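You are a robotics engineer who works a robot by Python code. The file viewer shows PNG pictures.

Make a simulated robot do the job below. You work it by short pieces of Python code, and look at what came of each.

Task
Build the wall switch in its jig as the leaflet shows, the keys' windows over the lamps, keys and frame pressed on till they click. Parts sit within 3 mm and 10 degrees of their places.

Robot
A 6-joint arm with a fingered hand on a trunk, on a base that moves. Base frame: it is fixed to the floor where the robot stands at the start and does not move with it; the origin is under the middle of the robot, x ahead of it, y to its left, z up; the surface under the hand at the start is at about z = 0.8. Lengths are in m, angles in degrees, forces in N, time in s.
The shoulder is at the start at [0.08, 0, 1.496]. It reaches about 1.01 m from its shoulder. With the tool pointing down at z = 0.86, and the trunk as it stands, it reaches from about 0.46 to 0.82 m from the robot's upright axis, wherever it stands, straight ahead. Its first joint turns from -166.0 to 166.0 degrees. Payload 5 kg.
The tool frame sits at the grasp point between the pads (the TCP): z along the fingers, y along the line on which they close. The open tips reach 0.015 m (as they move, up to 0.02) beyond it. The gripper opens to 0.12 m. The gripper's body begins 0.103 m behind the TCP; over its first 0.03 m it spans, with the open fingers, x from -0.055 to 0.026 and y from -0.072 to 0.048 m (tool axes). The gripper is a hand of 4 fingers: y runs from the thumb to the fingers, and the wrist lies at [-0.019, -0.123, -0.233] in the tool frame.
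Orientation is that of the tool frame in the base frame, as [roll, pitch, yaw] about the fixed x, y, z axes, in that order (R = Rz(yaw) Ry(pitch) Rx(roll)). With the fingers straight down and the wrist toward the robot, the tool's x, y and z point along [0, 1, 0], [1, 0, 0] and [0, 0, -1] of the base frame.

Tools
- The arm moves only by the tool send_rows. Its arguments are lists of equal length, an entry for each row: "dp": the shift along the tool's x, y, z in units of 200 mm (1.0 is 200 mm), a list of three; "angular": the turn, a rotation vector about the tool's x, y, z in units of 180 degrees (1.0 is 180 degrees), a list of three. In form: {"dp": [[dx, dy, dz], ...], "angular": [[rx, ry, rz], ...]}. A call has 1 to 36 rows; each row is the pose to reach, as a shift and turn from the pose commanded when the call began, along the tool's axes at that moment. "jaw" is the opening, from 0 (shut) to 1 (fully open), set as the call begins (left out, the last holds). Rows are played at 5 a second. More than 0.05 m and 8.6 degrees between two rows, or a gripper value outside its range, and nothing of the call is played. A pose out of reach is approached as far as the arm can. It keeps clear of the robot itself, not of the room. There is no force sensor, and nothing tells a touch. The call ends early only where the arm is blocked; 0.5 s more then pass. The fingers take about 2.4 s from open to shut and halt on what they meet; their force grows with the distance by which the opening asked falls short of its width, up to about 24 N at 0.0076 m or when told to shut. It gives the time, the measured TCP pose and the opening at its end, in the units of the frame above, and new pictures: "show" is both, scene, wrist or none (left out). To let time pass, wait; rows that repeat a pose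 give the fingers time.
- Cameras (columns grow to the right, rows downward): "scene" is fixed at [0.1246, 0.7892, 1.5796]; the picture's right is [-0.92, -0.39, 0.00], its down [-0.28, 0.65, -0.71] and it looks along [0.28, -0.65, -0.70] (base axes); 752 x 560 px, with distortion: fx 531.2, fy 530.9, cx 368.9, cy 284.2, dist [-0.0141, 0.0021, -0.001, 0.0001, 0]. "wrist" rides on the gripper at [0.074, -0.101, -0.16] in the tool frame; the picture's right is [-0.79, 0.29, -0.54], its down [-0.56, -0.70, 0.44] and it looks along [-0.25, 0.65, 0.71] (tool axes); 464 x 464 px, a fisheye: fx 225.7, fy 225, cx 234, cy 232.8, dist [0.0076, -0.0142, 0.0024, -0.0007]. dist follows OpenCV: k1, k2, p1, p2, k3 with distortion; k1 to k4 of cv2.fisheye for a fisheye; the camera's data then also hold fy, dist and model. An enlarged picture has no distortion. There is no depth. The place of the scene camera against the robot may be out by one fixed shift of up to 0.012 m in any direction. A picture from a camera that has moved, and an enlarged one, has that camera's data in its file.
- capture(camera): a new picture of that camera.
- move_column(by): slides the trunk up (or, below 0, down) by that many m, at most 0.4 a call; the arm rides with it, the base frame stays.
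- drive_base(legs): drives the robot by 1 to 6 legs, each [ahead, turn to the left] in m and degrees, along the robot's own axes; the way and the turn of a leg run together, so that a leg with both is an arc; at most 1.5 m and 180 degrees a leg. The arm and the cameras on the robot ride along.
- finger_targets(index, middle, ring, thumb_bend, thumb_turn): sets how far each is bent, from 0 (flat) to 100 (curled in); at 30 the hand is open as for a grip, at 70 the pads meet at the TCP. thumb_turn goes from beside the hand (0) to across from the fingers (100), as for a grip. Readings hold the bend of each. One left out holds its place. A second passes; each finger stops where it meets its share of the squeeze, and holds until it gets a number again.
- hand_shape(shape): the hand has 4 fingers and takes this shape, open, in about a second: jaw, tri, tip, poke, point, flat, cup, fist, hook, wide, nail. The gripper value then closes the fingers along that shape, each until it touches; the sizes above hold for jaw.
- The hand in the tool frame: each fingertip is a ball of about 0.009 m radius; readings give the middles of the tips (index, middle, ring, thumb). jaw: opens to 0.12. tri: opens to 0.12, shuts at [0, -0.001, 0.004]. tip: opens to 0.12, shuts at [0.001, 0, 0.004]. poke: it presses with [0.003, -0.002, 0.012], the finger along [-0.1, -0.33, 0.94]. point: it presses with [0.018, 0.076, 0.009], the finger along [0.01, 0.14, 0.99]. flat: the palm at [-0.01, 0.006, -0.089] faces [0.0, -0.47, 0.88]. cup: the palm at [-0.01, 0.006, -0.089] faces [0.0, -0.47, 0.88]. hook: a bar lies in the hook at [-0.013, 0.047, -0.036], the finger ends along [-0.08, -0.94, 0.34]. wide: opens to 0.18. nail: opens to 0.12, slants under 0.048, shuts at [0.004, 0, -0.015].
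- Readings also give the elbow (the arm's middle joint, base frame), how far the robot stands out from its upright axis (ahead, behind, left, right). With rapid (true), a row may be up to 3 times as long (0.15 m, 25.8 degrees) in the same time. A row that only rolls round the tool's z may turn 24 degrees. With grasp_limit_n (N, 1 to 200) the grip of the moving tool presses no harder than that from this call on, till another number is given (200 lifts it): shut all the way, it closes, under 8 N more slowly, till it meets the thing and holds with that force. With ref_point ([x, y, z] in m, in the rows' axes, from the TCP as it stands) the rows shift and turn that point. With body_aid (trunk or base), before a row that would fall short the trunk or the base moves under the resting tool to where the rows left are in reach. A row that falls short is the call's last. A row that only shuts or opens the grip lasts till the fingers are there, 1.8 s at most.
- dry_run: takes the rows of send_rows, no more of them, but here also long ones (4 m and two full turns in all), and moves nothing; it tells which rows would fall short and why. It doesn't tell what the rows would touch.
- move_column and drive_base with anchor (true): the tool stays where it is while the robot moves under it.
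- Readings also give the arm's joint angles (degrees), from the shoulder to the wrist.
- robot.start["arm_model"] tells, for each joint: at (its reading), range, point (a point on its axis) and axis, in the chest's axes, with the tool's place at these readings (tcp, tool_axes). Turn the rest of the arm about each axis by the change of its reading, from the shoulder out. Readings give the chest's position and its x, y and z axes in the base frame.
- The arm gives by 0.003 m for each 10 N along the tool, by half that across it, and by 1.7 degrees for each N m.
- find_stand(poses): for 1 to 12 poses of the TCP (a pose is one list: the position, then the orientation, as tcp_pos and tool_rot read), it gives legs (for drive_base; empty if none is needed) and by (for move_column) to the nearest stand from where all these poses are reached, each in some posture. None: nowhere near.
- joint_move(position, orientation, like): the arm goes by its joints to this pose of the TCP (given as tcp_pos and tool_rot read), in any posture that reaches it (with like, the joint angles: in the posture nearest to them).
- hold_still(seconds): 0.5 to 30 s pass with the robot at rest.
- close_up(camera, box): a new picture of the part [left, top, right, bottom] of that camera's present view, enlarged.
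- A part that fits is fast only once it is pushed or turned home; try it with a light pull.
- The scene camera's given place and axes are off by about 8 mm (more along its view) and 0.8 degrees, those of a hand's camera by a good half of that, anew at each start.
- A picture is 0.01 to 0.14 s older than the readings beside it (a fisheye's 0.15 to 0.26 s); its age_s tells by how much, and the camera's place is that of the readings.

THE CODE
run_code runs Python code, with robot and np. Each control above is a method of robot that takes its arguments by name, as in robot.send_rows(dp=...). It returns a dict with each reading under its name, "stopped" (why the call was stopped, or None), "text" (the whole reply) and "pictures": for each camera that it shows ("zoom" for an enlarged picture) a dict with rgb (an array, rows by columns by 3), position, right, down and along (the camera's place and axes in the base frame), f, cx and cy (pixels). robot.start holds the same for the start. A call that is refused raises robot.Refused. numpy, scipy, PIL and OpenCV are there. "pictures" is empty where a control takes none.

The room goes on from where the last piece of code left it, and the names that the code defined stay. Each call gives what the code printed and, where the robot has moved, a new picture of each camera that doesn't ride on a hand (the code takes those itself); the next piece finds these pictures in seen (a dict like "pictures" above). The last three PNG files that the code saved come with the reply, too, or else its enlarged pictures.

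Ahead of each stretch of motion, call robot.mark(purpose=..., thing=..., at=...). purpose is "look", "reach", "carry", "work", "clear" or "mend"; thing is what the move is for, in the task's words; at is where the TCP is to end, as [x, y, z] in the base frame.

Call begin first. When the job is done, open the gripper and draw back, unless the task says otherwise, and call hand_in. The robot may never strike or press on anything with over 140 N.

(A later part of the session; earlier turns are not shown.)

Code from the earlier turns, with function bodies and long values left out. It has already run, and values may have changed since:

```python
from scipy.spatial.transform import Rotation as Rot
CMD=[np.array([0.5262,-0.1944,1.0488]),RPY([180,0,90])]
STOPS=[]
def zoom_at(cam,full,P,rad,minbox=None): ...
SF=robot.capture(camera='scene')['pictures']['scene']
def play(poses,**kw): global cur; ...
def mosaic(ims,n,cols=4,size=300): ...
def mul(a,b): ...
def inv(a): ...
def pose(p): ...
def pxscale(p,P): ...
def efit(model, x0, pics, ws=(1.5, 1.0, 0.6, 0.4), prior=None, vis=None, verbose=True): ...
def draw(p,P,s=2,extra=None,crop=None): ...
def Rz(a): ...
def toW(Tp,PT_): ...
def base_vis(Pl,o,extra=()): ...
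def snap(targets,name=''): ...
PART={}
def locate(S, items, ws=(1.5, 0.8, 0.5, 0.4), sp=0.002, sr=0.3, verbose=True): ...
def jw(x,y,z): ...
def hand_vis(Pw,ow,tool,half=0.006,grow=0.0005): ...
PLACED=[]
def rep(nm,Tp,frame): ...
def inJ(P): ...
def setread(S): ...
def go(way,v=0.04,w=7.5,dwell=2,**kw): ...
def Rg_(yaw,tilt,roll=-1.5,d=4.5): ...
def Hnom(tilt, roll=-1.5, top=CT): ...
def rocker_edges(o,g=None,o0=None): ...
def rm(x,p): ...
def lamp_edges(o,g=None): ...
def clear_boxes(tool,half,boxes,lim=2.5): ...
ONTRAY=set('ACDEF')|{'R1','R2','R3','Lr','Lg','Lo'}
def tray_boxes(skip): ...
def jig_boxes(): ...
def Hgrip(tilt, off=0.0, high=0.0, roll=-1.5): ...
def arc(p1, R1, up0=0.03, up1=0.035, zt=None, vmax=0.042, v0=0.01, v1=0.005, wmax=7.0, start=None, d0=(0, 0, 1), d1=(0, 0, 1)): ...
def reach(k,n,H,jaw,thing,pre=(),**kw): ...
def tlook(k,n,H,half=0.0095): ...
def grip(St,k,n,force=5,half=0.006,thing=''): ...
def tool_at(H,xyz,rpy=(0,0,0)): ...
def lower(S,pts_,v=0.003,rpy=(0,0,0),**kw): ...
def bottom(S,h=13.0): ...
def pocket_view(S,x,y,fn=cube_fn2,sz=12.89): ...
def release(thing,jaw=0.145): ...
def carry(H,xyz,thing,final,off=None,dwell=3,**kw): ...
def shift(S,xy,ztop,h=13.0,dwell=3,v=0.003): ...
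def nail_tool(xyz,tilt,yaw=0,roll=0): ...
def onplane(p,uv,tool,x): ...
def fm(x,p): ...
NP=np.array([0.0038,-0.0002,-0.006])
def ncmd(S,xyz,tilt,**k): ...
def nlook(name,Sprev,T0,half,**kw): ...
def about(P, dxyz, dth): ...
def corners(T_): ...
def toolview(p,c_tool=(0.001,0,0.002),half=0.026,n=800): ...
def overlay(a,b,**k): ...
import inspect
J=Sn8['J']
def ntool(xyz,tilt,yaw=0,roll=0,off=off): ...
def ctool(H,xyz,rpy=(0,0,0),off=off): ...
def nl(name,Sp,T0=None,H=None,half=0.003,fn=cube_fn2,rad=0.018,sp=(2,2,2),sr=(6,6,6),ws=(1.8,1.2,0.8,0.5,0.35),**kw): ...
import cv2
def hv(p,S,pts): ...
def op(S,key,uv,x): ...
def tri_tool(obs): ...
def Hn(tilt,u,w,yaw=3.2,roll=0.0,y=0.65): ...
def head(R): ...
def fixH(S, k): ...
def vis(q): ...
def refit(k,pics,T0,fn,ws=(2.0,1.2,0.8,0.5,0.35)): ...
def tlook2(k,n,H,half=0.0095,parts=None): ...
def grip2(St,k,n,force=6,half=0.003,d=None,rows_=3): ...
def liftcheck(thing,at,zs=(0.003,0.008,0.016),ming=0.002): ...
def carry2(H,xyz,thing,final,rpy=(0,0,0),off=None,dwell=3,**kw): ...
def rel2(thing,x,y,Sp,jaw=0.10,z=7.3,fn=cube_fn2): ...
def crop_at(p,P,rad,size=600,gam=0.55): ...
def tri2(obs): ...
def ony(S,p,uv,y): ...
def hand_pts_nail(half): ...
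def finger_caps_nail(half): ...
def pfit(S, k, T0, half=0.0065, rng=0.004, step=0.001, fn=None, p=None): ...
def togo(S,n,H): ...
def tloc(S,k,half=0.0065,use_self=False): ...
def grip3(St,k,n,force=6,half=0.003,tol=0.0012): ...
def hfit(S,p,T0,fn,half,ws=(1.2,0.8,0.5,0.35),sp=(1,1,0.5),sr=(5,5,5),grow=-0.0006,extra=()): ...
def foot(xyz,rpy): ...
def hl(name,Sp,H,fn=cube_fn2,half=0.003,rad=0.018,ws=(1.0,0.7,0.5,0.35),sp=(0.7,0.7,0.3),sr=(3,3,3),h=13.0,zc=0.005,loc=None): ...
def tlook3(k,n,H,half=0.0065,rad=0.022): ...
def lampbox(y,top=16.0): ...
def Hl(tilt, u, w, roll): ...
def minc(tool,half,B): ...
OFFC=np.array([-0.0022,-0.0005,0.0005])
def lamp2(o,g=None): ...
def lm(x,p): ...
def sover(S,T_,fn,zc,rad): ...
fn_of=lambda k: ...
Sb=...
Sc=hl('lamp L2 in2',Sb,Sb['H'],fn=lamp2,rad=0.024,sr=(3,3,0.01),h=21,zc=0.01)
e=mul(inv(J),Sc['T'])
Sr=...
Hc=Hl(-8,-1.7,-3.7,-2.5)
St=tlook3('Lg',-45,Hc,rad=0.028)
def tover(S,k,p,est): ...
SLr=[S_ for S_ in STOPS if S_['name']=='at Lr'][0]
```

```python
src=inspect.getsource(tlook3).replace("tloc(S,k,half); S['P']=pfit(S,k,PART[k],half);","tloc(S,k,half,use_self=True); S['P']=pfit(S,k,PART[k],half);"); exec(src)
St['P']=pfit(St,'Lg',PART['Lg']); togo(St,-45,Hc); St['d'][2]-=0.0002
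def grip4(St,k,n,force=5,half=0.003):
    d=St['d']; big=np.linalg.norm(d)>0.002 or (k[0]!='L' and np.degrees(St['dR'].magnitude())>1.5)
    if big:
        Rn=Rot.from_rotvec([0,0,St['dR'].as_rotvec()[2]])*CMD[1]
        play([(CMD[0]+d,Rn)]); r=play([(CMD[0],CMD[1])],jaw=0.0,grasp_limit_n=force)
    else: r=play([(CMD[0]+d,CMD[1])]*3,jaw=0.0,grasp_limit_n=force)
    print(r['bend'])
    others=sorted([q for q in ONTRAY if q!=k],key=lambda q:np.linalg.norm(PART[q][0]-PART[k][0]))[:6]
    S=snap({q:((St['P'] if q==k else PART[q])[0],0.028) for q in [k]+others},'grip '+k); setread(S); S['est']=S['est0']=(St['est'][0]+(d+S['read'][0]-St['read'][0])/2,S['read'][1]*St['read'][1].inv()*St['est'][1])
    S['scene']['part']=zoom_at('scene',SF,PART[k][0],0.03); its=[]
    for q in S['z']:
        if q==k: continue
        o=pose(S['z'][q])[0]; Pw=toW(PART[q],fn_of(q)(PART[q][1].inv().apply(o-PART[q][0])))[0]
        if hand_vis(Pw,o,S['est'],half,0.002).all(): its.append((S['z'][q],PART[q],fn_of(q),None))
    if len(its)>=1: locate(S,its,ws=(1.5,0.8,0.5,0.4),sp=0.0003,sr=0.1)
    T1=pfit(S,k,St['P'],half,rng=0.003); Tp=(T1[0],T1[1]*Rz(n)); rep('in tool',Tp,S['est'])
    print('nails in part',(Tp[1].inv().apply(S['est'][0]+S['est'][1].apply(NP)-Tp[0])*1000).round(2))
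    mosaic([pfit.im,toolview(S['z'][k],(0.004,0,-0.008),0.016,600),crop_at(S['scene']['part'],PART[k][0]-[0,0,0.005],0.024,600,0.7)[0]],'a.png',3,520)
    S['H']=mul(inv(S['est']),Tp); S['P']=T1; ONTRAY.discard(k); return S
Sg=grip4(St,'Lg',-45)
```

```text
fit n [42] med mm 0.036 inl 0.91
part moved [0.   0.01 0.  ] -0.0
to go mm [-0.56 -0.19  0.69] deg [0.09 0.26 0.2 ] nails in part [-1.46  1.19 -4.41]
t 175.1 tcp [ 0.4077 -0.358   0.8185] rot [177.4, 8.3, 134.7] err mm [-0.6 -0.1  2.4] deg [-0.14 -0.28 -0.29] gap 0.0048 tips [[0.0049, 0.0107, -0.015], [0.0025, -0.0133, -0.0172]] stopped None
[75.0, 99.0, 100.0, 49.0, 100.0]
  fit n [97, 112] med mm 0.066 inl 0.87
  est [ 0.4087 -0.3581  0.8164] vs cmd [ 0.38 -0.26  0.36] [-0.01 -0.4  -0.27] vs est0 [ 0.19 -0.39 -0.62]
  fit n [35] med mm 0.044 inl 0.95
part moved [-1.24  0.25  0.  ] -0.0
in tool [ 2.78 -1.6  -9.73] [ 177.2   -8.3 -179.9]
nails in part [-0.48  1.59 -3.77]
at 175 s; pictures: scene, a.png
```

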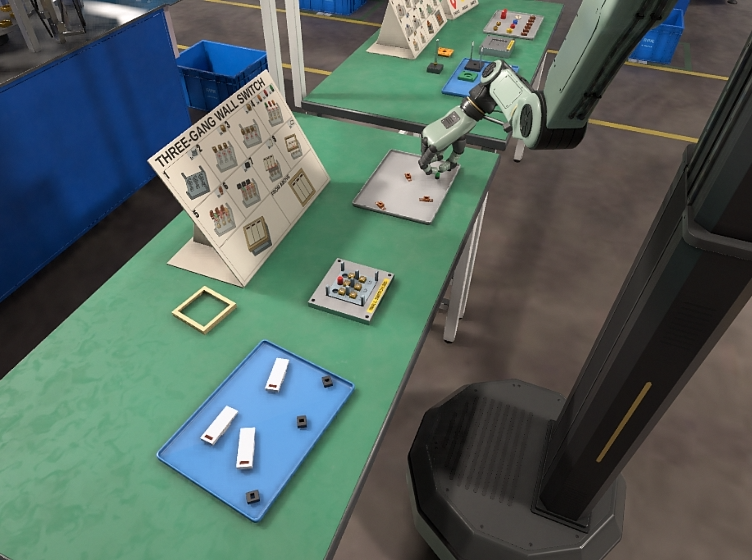

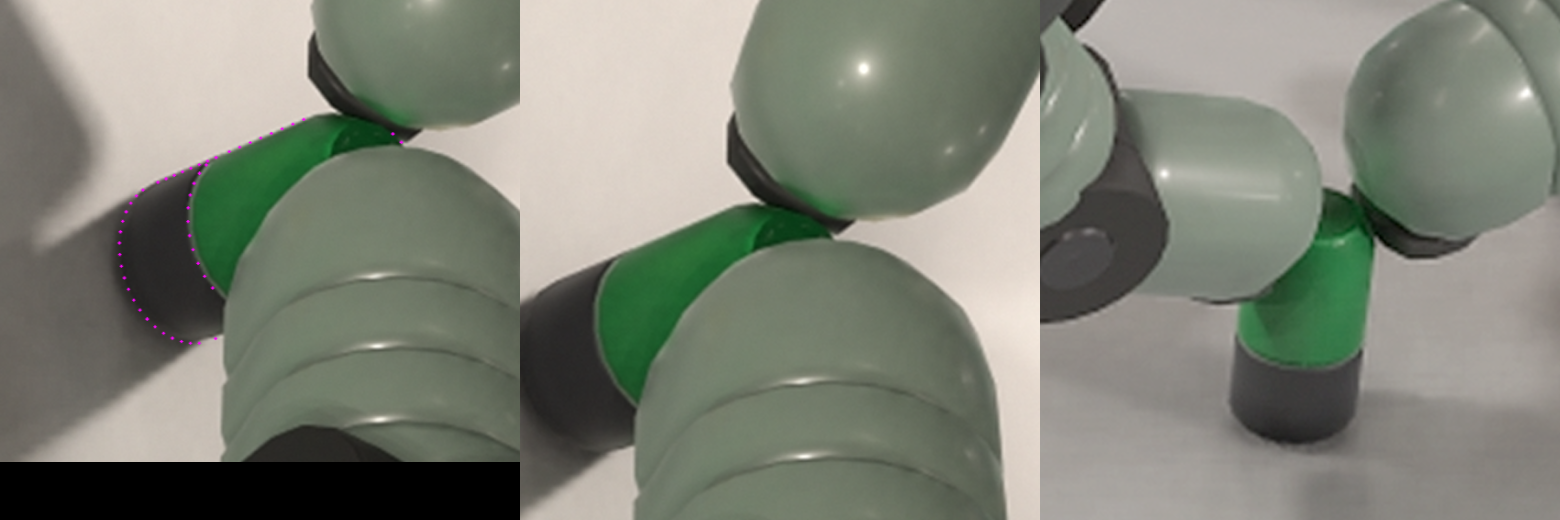

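```python
ONTRAY.add('Lg')
robot.mark(purpose='mend',thing='green lamp',at=(CMD[0]+[0,0,-0.0013]).round(4).tolist())
r=play([(CMD[0]+[-0.0005,0,-0.0013],CMD[1])]*3,jaw=0.10)
Zs=zoom_at('scene',SF,PART['Lg'][0],0.03)
T1=refit('Lg',[Zs],PART['Lg'],lamp2); PART['Lg']=(T1[0]-(0),PART['Lg'][1])
Hc=Hl(-8,-1.7,-4.4,-2.5)
St=tlook3('Lg',-45,Hc,rad=0.028)
mosaic([pfit.im,tover(St,'Lg',St['scene']['part'],St['est'])],'a.png',2,600)
```

```text
t 176.2 tcp [ 0.4067 -0.3571  0.8157] rot [177.4, 8.3, 134.7] err mm [-1.1  0.8  0.9] deg [-0.14 -0.28 -0.29] gap 0.0106 tips [[0.0054, 0.0147, -0.0153], [0.003, -0.0163, -0.016]] stopped None
  fit n [65] med mm 0.078 inl 0.82
moved mm [-0.88  0.19] deg -13.4
read-cmd [-0.77  1.07  0.74]
  fit n [37, 99, 111] med mm 0.052 inl 0.91
  est [ 0.4077 -0.3577  0.8151] vs cmd [-0.11  0.17  0.34] [-0.14 -0.31 -0.2 ] vs est0 [ 0.67 -0.11 -0.33]
  fit n [40] med mm 0.032 inl 0.93
part moved [0. 0. 0.] -0.0
to go mm [-0.2  -0.29  0.67] deg [0.14 0.31 0.2 ] nails in part [-1.8  1.  -5.1]
at 176 s; pictures: scene, a.png
```

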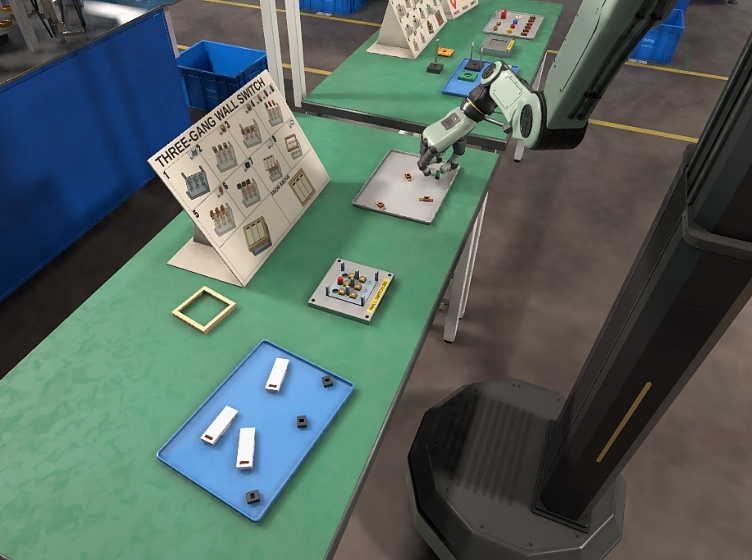

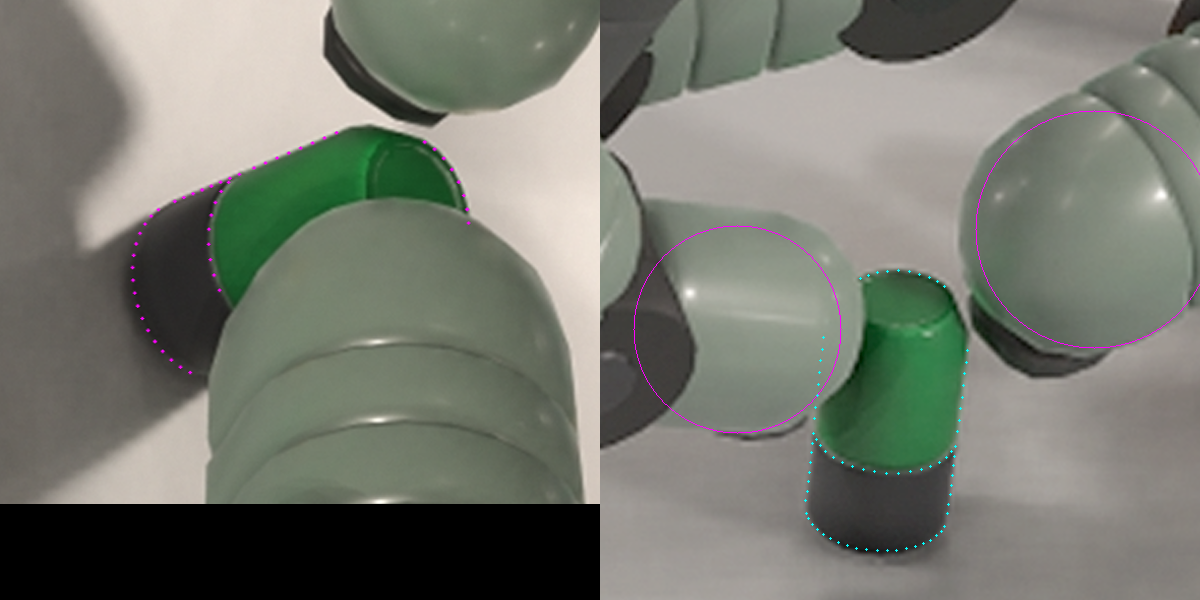

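```python
St['d']=np.zeros(3)
def grip5(St,k,n,**kw):
    if np.linalg.norm(St['d'])<0.0009:
        St['d']=np.zeros(3)
    return grip4(St,k,n,**kw)
Sg=grip4(St,'Lg',-45)
```

```text
t 177.7 tcp [ 0.4067 -0.3573  0.8161] rot [177.4, 8.3, 134.7] err mm [-1.1  0.6  1.3] deg [-0.14 -0.28 -0.29] gap 0.0031 tips [[0.005, 0.0108, -0.0141], [0.0031, -0.0132, -0.0157]] stopped None
[74.0, 98.0, 100.0, 49.0, 100.0]
  fit n [106, 111] med mm 0.067 inl 0.88
  est [ 0.4077 -0.3576  0.8152] vs cmd [-0.1   0.29  0.43] [-0.1  -0.33 -0.24] vs est0 [-0.02  0.22 -0.11]
  fit n [41] med mm 0.063 inl 0.95
part moved [-0.5   1.06  0.  ] -0.0
in tool [  2.31  -0.67 -10.87] [ 177.3   -8.3 -179.9]
nails in part [-0.77  0.7  -5.  ]
at 178 s; pictures: scene, a.png
```

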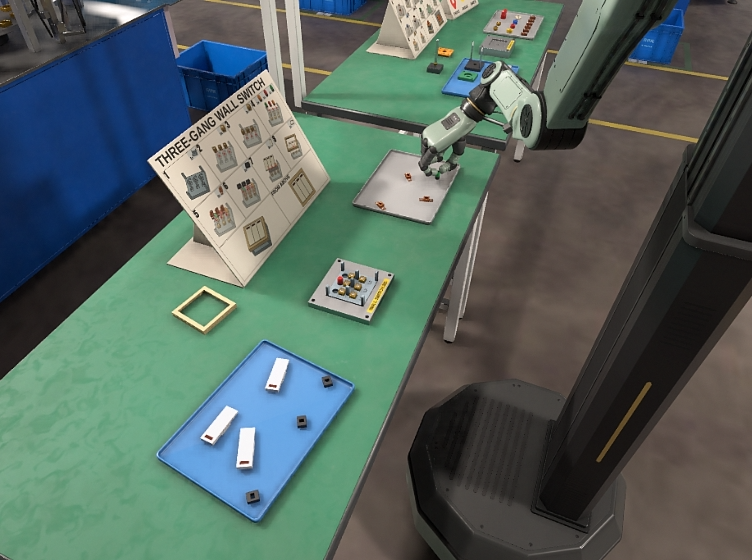

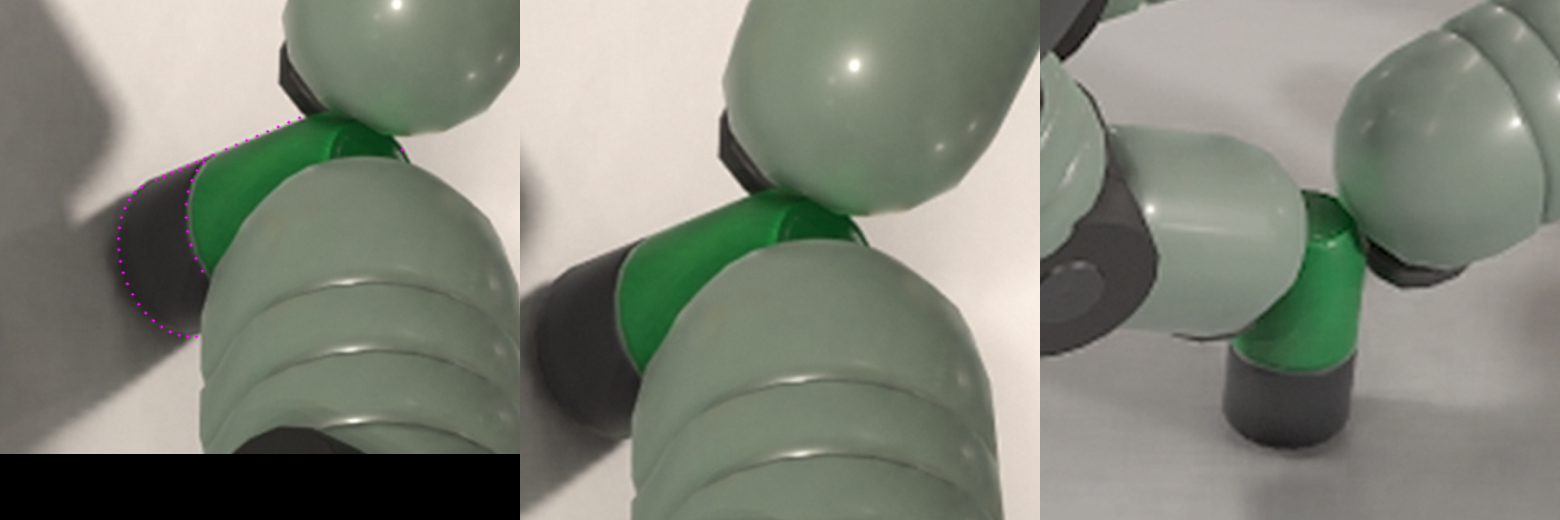

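```python
H=Sg['H']
def LB():
    B={k:v for k,v in jig_boxes().items() if k.startswith('post')}
    for q in LAMPS: B.update(lampbox(q,15.8))
    return B
LAMPS=[0]
for yaw in(-3,-6,-9): print(yaw,clear_boxes(tool_at(H,(27,24,20.4),(0,0,yaw)),0.0055,LB(),3))
ok=liftcheck('green lamp',tool_at(H,(27,24,20.4),(0,0,-5))[0]-OFFC,ming=0.0015)
S=snap({'L':(PART['Lg'][0]+[0,0,0.012],0.028)},'lifted'); Z=zoom_at('scene',SF,PART['Lg'][0]+[0,0,0.01],0.03)
mosaic([toolview(S['z']['L'],(0.004,0,-0.008),0.016,600),crop_at(Z,PART['Lg'][0]+[0,0,0.008],0.026,600,0.7)[0]],'a.png',2,520)
```

```text
-3 {'post3': (1.6, 'idx'), 'lampt0_0': (0.8, 'tnail'), 'lampt0_45': (-0.3, 'tnail'), 'lamp0_0': (1.6, 'tnail'), 'lamp0_45': (1.9, 'tnail')}
-6 {'post3': (0.8, 'idx'), 'lampt0_0': (1.0, 'tnail'), 'lampt0_45': (0.1, 'tnail'), 'lamp0_0': (1.6, 'tnail'), 'lamp0_45': (2.1, 'tnail')}
-9 {'post3': (-0.0, 'idx'), 'lampt0_0': (1.2, 'thb'), 'lampt0_45': (-0.1, 'tnail'), 'lamp0_0': (1.9, 'tnail'), 'lamp0_45': (2.3, 'tnail')}
t 178.8 tcp [ 0.4067 -0.358   0.8301] rot [177.4, 8.3, 134.7] err mm [-1.1 -0.1 -0.7] deg [-0.14 -0.28 -0.29] gap 0.0031 tips [[0.005, 0.0108, -0.0141], [0.0031, -0.0132, -0.0157]] stopped None
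at 179 s; pictures: scene, a.png
```

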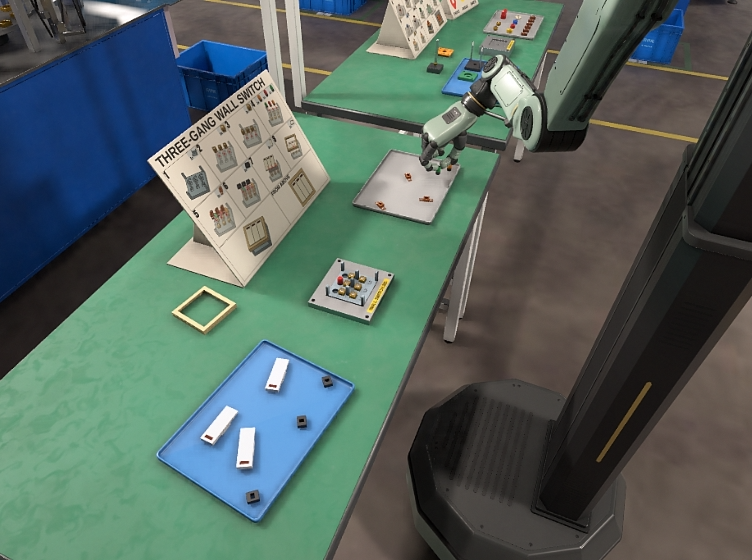

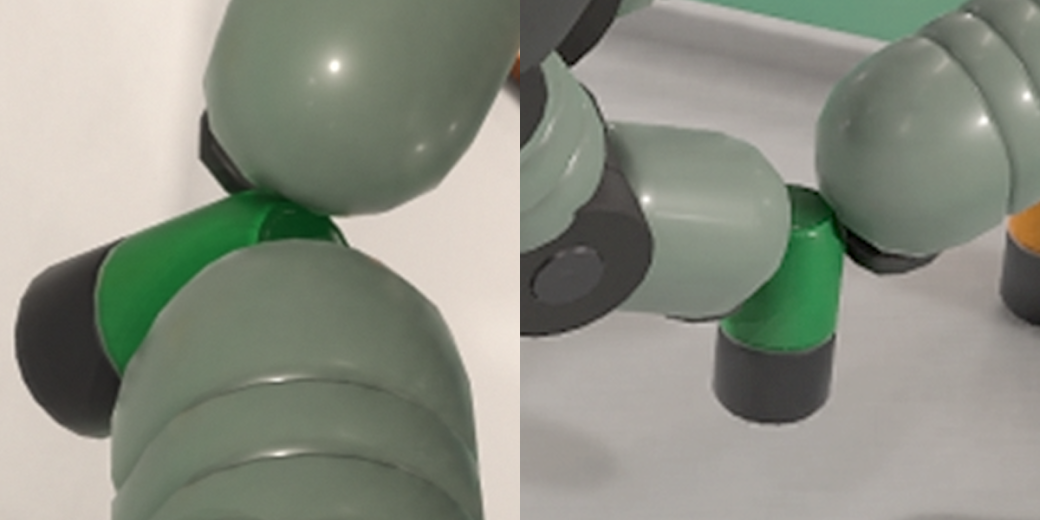

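```python
rpy=(-3,0,-3)
def topxy(xy,rpy,h): b=Rot.from_euler('xyz',rpy,degrees=True).apply([0,0,-h]); return (xy[0]-b[0],xy[1]-b[1])
xy=topxy((27,24),rpy,21)
print(clear_boxes(tool_at(H,(*xy,20.2),rpy),0.0055,LB(),3),clear_boxes(tool_at(H,(*xy,20.2),rpy),0.008,LB(),1))
OFFC=np.array([-0.0022,-0.0003,0.0])
r=carry2(H,(*xy,25.0),'green lamp',(*xy,20.2),rpy=rpy,up0=0.015)
Sa=hl('lamp L1',Sr,H,fn=lamp2,rad=0.024,ws=(1.5,1.0,0.7,0.5,0.35),sr=(4,4,0.01),h=21,zc=0.01)
```

```text
{'post3': (1.5, 'idx'), 'lampt0_0': (1.5, 'tnail'), 'lampt0_45': (0.8, 'tnail'), 'lamp0_0': (2.5, 'tnail'), 'lamp0_45': (2.9, 'tnail')} {'lampt0_45': (-0.1, 'tnail'), 'lampt0_0': (-0.4, 'tnail')}
23 rows
t 183.5 tcp [0.4686 0.126  0.8316] rot [-179.7, 8.3, 178.3] err mm [-0.4  0.7  1.5] deg [ 0.07 -0.   -0.14] gap 0.003 tips [[0.005, 0.0108, -0.0141], [0.0031, -0.0132, -0.0157]] stopped None
  fit n [172, 92, 305, 82, 146, 126] med mm 0.063 inl 0.87
  vs cmd [-2.65 -0.32  0.63] [ 0.22 -0.14 -0.16] vs read [-2.27 -1.41 -0.92] [ 0.08 -0.17  0.02]
  base in jig [-0.32 -0.38 -0.02] [-0.   0.   0.1]
nails at [25.85 25.57 20.6 ]
  fit n [45] med mm 0.056 inl 0.82
part [27.13 24.96 25.65] [-3.   4.3 -3.4]
in tool [  1.77  -0.75 -10.81] [ 177.   -12.7 -179.7]
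bottom [25.49 23.94  4.74]
at 184 s; pictures: scene, a.png
```

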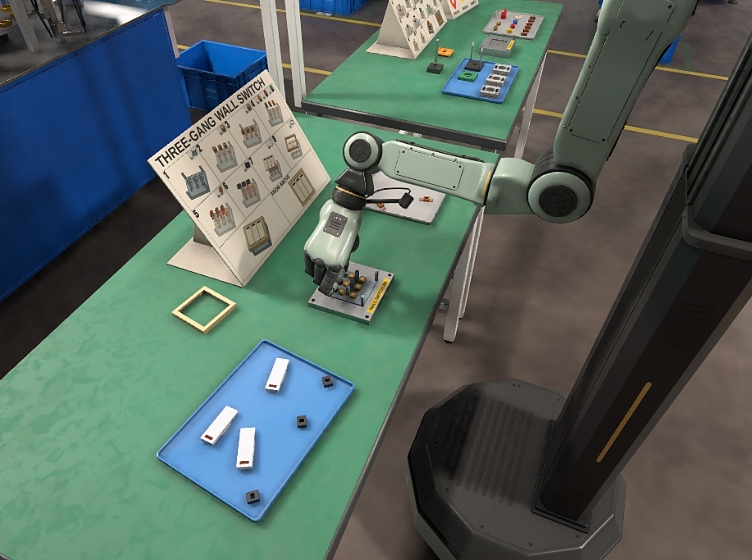

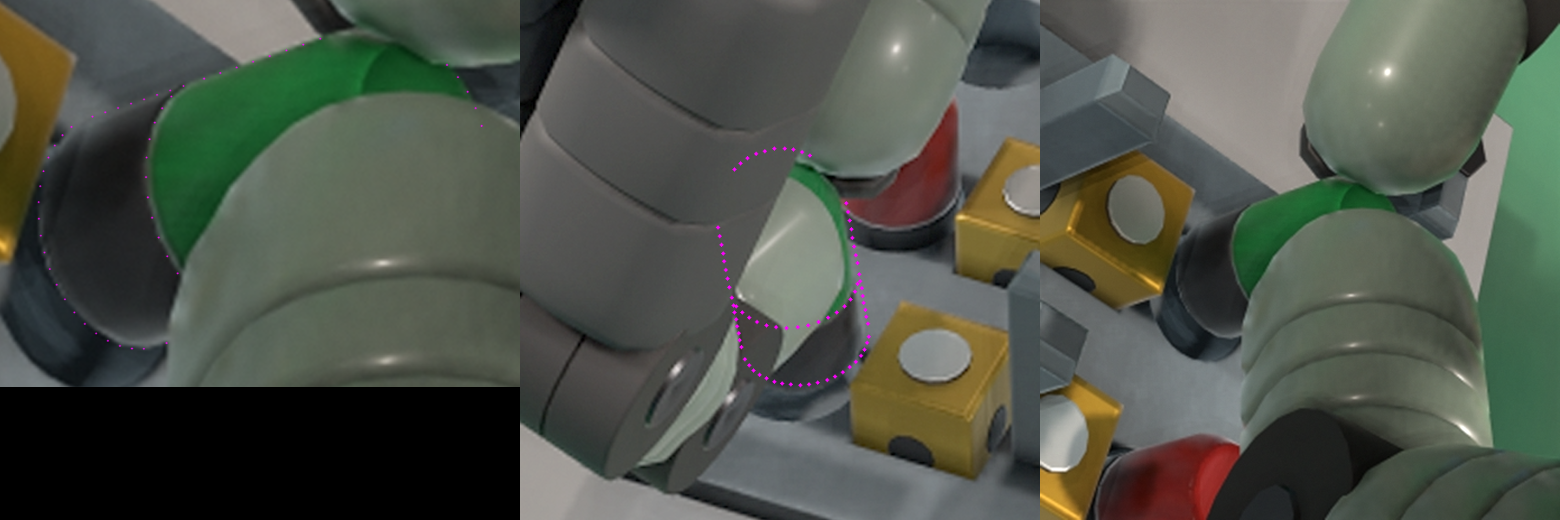

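```python
def foot_tri(S,T0,fn=lamp2,zmax=-0.0125,h=0.021,grow=(-0.0006,-0.0012),half=0.003):
    A=[];b=[];ims=[];F=T0[0]+T0[1].apply([0,0,-h])
    for p,gr in zip((S['z']['cube'],S['scene']['cube']),grow):
        o=pose(p)[0]; L=fn(T0[1].inv().apply(o-T0[0])); Pw,Tg=toW(T0,L)
        ok=(L[0][:,2]<zmax)&hand_vis(Pw,o,S['est'],half,gr)&base_vis(J[1].inv().apply(Pw-J[0]),J[1].inv().apply(o-J[0]),PLACED)&(Pw[:,2]>J[0][2]+0.0003)
        d=(F-o)/np.linalg.norm(F-o); e1=np.cross(d,[0,0,1]); e1/=np.linalg.norm(e1); e2=np.cross(d,e1)
        m=lambda x,q:(Pw[ok]+x[0]*e1+x[1]*e2,Tg[ok])
        x=efit(m,np.zeros(2),[p],ws=(1.0,0.7,0.5,0.35),prior=lambda x:x/0.001); ims.append(draw(p,m(x,p)[0],4,crop=60)); print('   shift',(x*1000).round(2))
        M=np.eye(3)-np.outer(d,d); A.append(M); b.append(M@(F+x[0]*e1+x[1]*e2))
    X=np.linalg.lstsq(np.vstack(A),np.concatenate(b),rcond=None)[0]; print('foot',inJ(X).round(2),'res',[round(float(np.linalg.norm(a@X-c))*1000,2) for a,c in zip(A,b)]); foot_tri.ims=ims; return X
X=foot_tri(Sa,Sa['T']); mosaic(foot_tri.ims,'a.png',2,500)
```

```text
fit n [29] med mm 0.062 inl 0.84
   shift [-0.04 -0.01]
  fit n [22] med mm 0.046 inl 0.92
   shift [-0.7   0.92]
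foot [26.02 24.55  3.79] res [0.05, 0.05]
at 184 s; pictures: a.png
```

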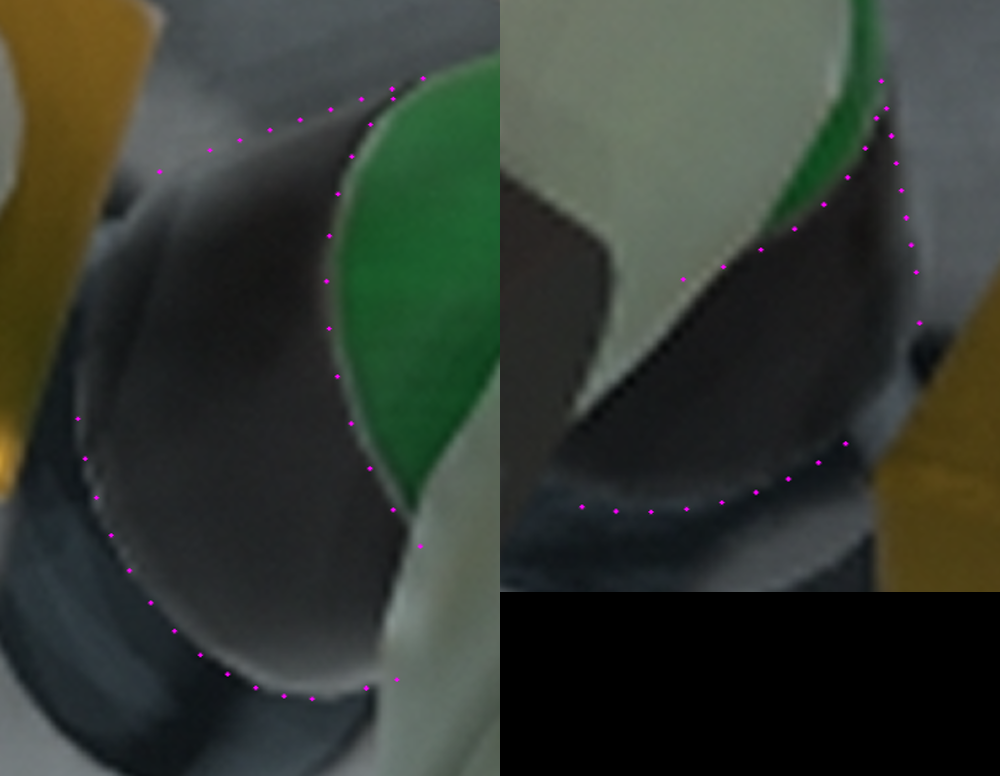

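```python
def setfoot(S,X,h=0.021):
    T_=S['T']; F=T_[0]+T_[1].apply([0,0,-h]); S['T']=(T_[0]+X-F,T_[1]); S['H']=mul(inv(S['est']),S['T'])
setfoot(Sa,X)
r=shift(Sa,(27.0,24.0),19.5,h=21,v=0.0025)
Sb=hl('lamp L1 in',Sa,Sa['H'],fn=lamp2,rad=0.024,sr=(3,3,0.01),h=21,zc=0.01)
```

```text
shift [ 1.   -0.53 -5.2 ]
t 184.8 tcp [0.4698 0.1256 0.8256] rot [-179.7, 8.3, 178.3] err mm [-0.2  0.9  0.7] deg [ 0.07 -0.   -0.14] gap 0.003 tips [[0.005, 0.0108, -0.0141], [0.0031, -0.0132, -0.0157]] stopped None
  fit n [167, 93, 304, 83, 141, 125] med mm 0.064 inl 0.86
  vs cmd [-2.26 -0.07  0.24] [ 0.16 -0.08 -0.13] vs read [-1.75 -1.28 -0.01] [ 0.12 -0.09 -0.01]
  base in jig [-0.3  -0.4  -0.04] [-0.   0.   0.1]
nails at [27.21 25.29 15.02]
  fit n [22] med mm 0.031 inl 0.93
part [29.16 25.29 19.17] [-3.4  5.3 -3.4]
in tool [ 1.27 -0.12 -9.82] [ 176.7  -13.7 -179.6]
bottom [27.15 24.17 -1.7 ]
at 185 s; pictures: scene, a.png
```

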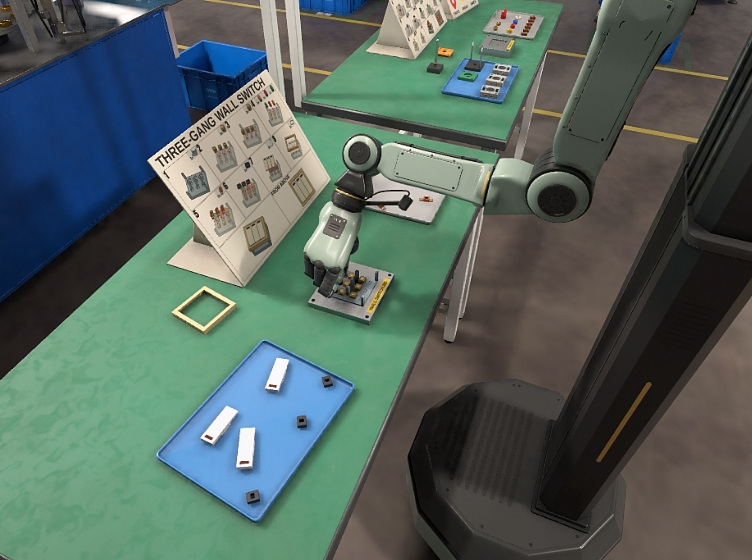

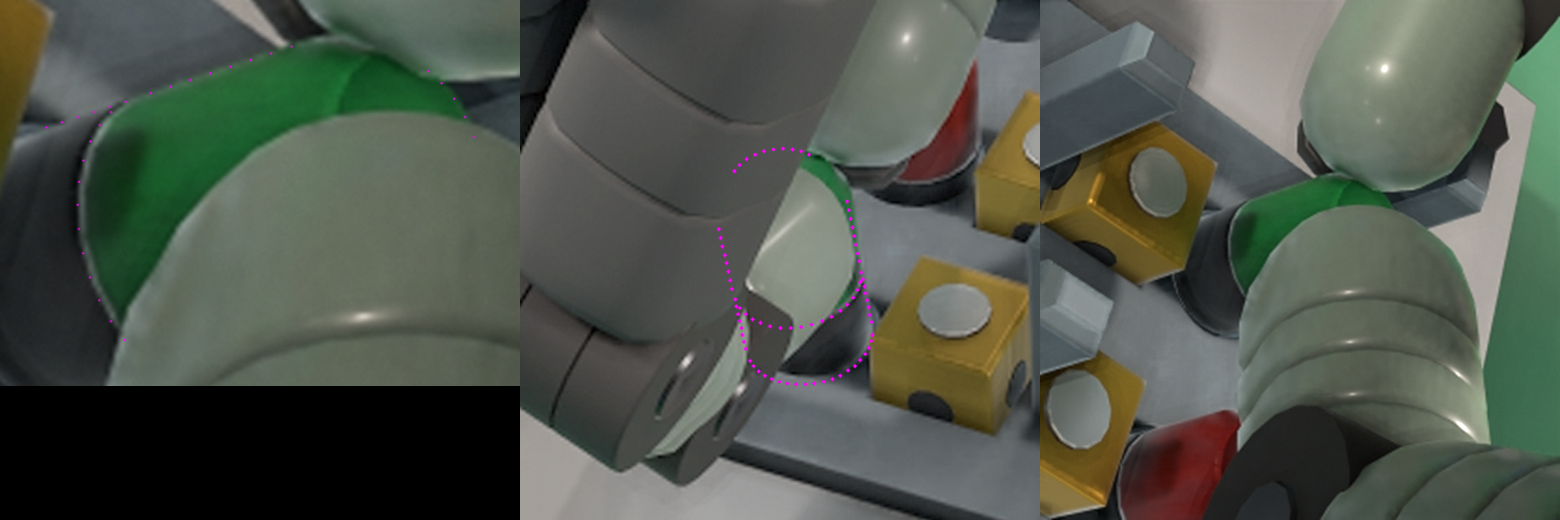

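```python
robot.mark(purpose='clear',thing='green lamp',at=(CMD[0]+[0,0,0.03]).round(4).tolist())
r=play([(CMD[0],CMD[1])],jaw=0.085)
Sr=hl('rel',Sb,mul(inv(Sb['est']),(jw(27,24,15.7),J[1])),fn=lamp2,rad=0.024,half=0.005,sp=(0.3,0.3,3),sr=(2,2,0.01),h=21,zc=0.008,ws=(2,1.2,0.7,0.4))
```

```text
t 186.1 tcp [0.4697 0.1256 0.8256] rot [-179.7, 8.3, 178.3] err mm [-0.3  0.9  0.7] deg [ 0.07 -0.   -0.14] gap 0.0106 tips [[0.0046, 0.0144, -0.0146], [0.0026, -0.0159, -0.0159]] stopped None
  fit n [167, 93, 305, 77, 138, 125] med mm 0.062 inl 0.88
  vs cmd [-2.52 -0.2   0.35] [ 0.16 -0.12 -0.13] vs read [-1.91 -1.4   0.11] [ 0.11 -0.13 -0.01]
  base in jig [-0.31 -0.41 -0.05] [-0.   0.   0.1]
nails at [26.95 25.18 15.14]
  fit n [21] med mm 0.015 inl 0.96
part [26.78 23.85 15.66] [ 0.3 -0.1 -0. ]
in tool [ 3.83 -1.54 -6.53] [-179.1   -8.3  177. ]
bottom [26.83 23.97 -5.34]
at 186 s; pictures: scene, a.png
```

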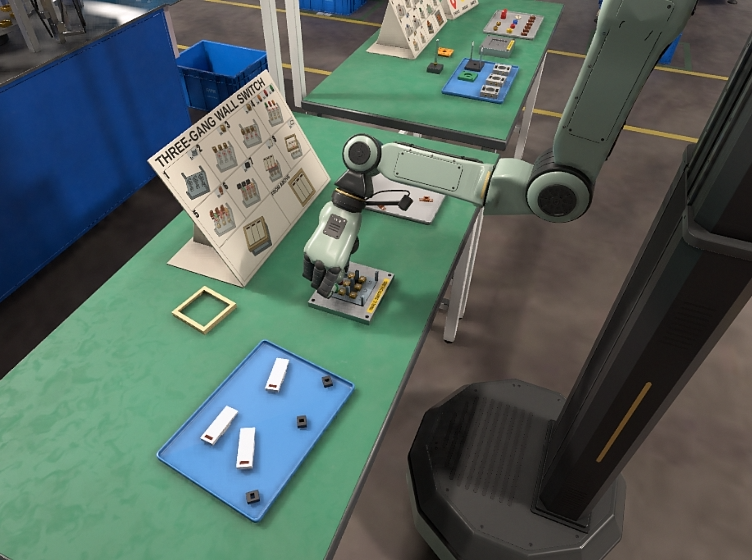

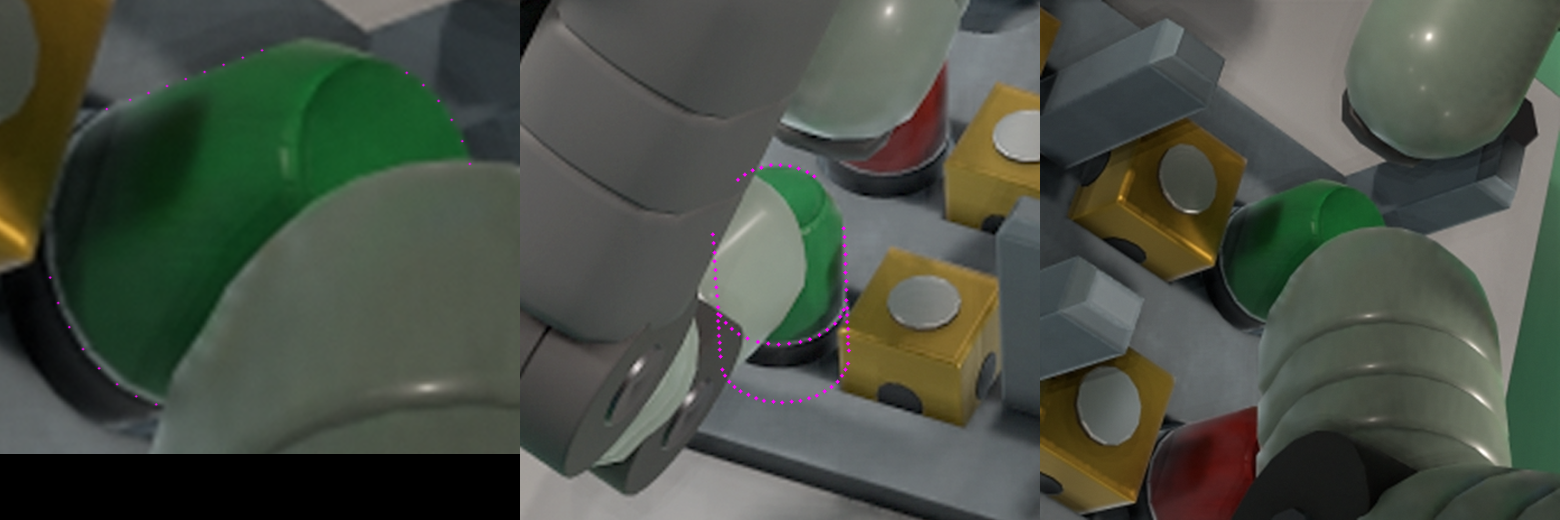

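```python
PLACED.append((np.array([27,24,15.8])/1000,np.array([9,9,15.8])/1000)); LAMPS=[0,24]
Hc=Hl(-4,-1.9,-4.6,-4.5); OFFT=np.array([-0.0003,-0.0002,0.0009])
for yaw in(-5,-8,-11): print(yaw,clear_boxes(tool_at(Hl(-4,-1.9,-4.2,-4.5),(27,-24,19.8),(0,0,yaw)),0.0055,LB(),3))
r=reach('Lo',-45,Hc,0.11,'orange lamp',up0=0.02,up1=0.025,v0=0.008,d0=(-0.05,0,1))
St=tlook3('Lo',-45,Hc,rad=0.028)
mosaic([pfit.im,tover(St,'Lo',St['scene']['part'],St['est'])],'a.png',2,600)
```

```text
-5 {'lampt0_0': (1.6, 'inail'), 'lampt0_45': (0.4, 'inail'), 'post4': (1.0, 'thb'), 'lamp0_0': (2.4, 'inail'), 'lamp0_45': (2.6, 'inail')}
-8 {'lampt0_0': (1.2, 'inail'), 'lampt0_45': (0.3, 'inail'), 'post4': (1.7, 'thb'), 'lamp0_0': (2.2, 'inail'), 'lamp0_45': (2.5, 'inail')}
-11 {'lampt0_0': (0.9, 'inail'), 'lampt0_45': (0.2, 'inail'), 'post4': (2.4, 'thb'), 'lamp0_0': (2.2, 'inail'), 'lamp0_45': (2.4, 'inail')}
23 rows
t 190.9 tcp [ 0.3891 -0.4067  0.8159] rot [175.6, 3.8, 135.2] err mm [-1.4  0.1  1.5] deg [0.07 0.21 0.19] gap 0.0121 tips [[0.0053, 0.017, -0.0134], [0.0034, -0.0165, -0.0174]] stopped None
read-cmd [-1.32  0.82  1.63]
  fit n [40, 97, 106] med mm 0.082 inl 0.8
  est [ 0.3899 -0.4068  0.8155] vs cmd [-0.67  0.04  1.1 ] [0.17 0.02 0.11] vs est0 [ 0.29 -0.27 -0.02]
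  fit n [43] med mm 0.037 inl 0.91
part moved [0.01 0.01 0.  ] -0.0
to go mm [ 0.38 -0.23 -0.2 ] deg [-0.17 -0.02 -0.11] nails in part [-2.32  0.53 -4.39]
at 191 s; pictures: scene, a.png
```

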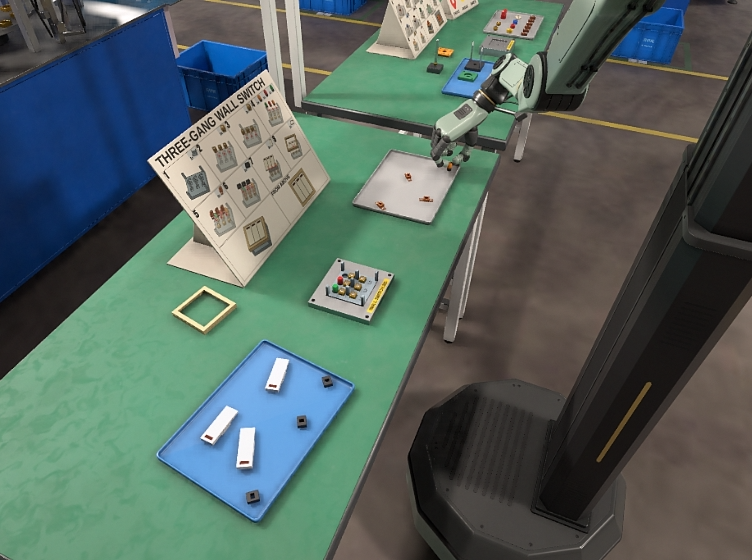

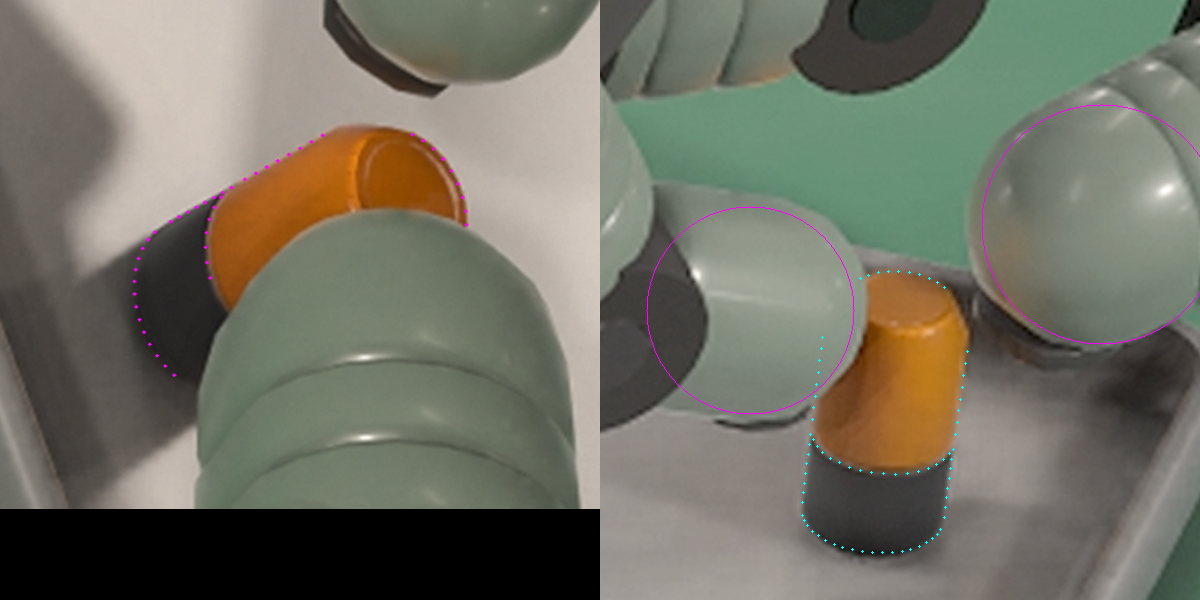

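```python
St['d']=np.array([0.0005,-0.0003,-0.0009])
Sg=grip4(St,'Lo',-45)
```

```text
t 192.0 tcp [ 0.3905 -0.4063  0.8151] rot [175.6, 3.8, 135.2] err mm [-0.5  0.8  1.6] deg [0.07 0.21 0.19] gap 0.0046 tips [[0.005, 0.0113, -0.0144], [0.003, -0.0137, -0.0161]] stopped None
[74.0, 95.0, 97.0, 48.0, 100.0]
  fit n [86, 104] med mm 0.113 inl 0.82
  est [ 0.3908 -0.4065  0.8153] vs cmd [-0.24  0.6   1.79] [ 0.07 -0.04  0.11] vs est0 [0.1  0.1  0.51]
  fit n [33] med mm 0.091 inl 0.75
part moved [0.61 1.18 0.  ] 0.0
in tool [  2.03   0.04 -10.49] [ 175.4   -4.  -179.6]
nails in part [-1.45  0.11 -4.61]
at 192 s; pictures: scene, a.png
```

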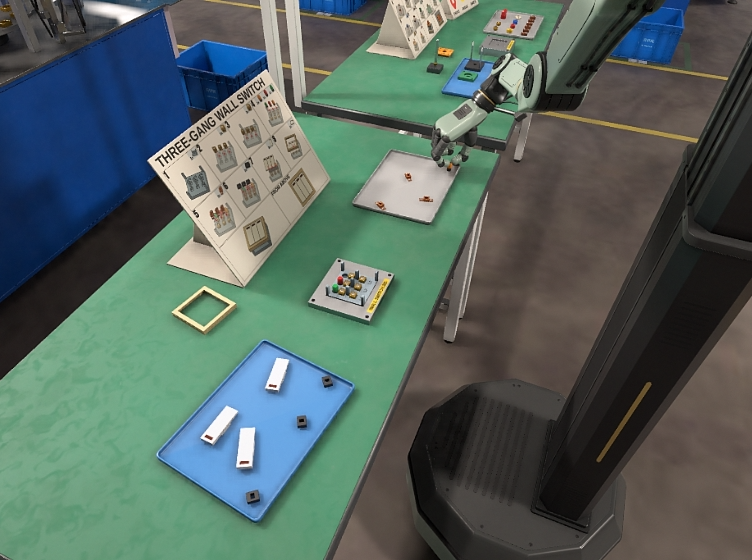

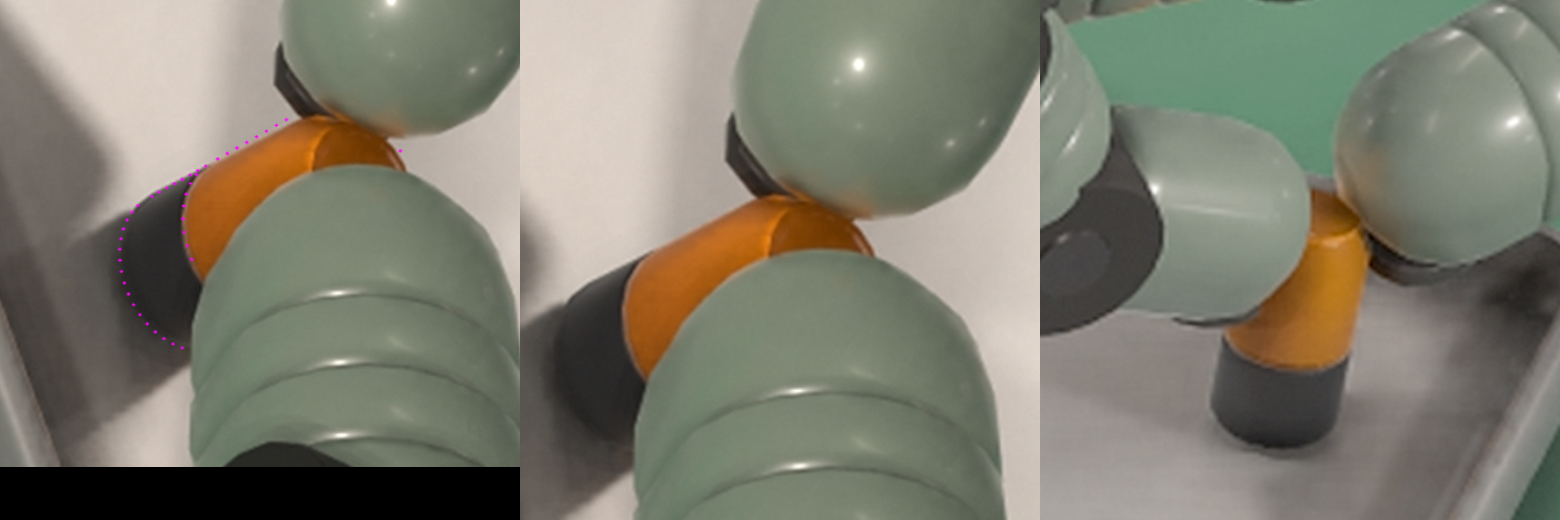

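```python
H=Sg['H']
ok=liftcheck('orange lamp',tool_at(H,(27,-24,20),(0,0,-8))[0]-OFFC,ming=0.0015)
S=snap({'cube':(PART['Lo'][0]+[0,0,0.008],0.028)},'lifted'); setread(S); S['est']=(Sg['est'][0]+[0,0,0.0155],Sg['est'][1]); S['scene']['cube']=zoom_at('scene',SF,PART['Lo'][0]+[0,0,0.008],0.03)
T0=mul(S['est'],H); T0=(T0[0]+T0[1].apply([0,-0.0007,0]),T0[1]*Rot.from_euler('x',4,degrees=True))
Tp=hfit(S,S['z']['cube'],T0,lamp2,0.003,ws=(1.5,1.0,0.7,0.5,0.35),sp=(0.7,0.7,0.3),sr=(4,4,0.01),extra=[S['scene']['cube']]); rep('in tool',Tp,S['est']); print(Tp[1].as_euler('zyx',degrees=True))
mosaic(hfit.ims+[toolview(S['z']['cube'],(0.004,0,-0.008),0.016,600)],'a.png',3,520); Sl=S
```

```text
t 193.1 tcp [ 0.3886 -0.4049  0.8302] rot [175.6, 3.8, 135.2] err mm [-2.4  2.2  0.7] deg [0.07 0.21 0.19] gap 0.004 tips [[0.005, 0.0113, -0.0144], [0.0034, -0.0128, -0.016]] stopped None
  fit n [42, 50] med mm 0.098 inl 0.62
in tool [  2.07  -0.24 -10.31] [ 175.5   -6.1 -179.5]
[-44.9446   1.4606   1.6163]
at 193 s; pictures: scene, a.png
```

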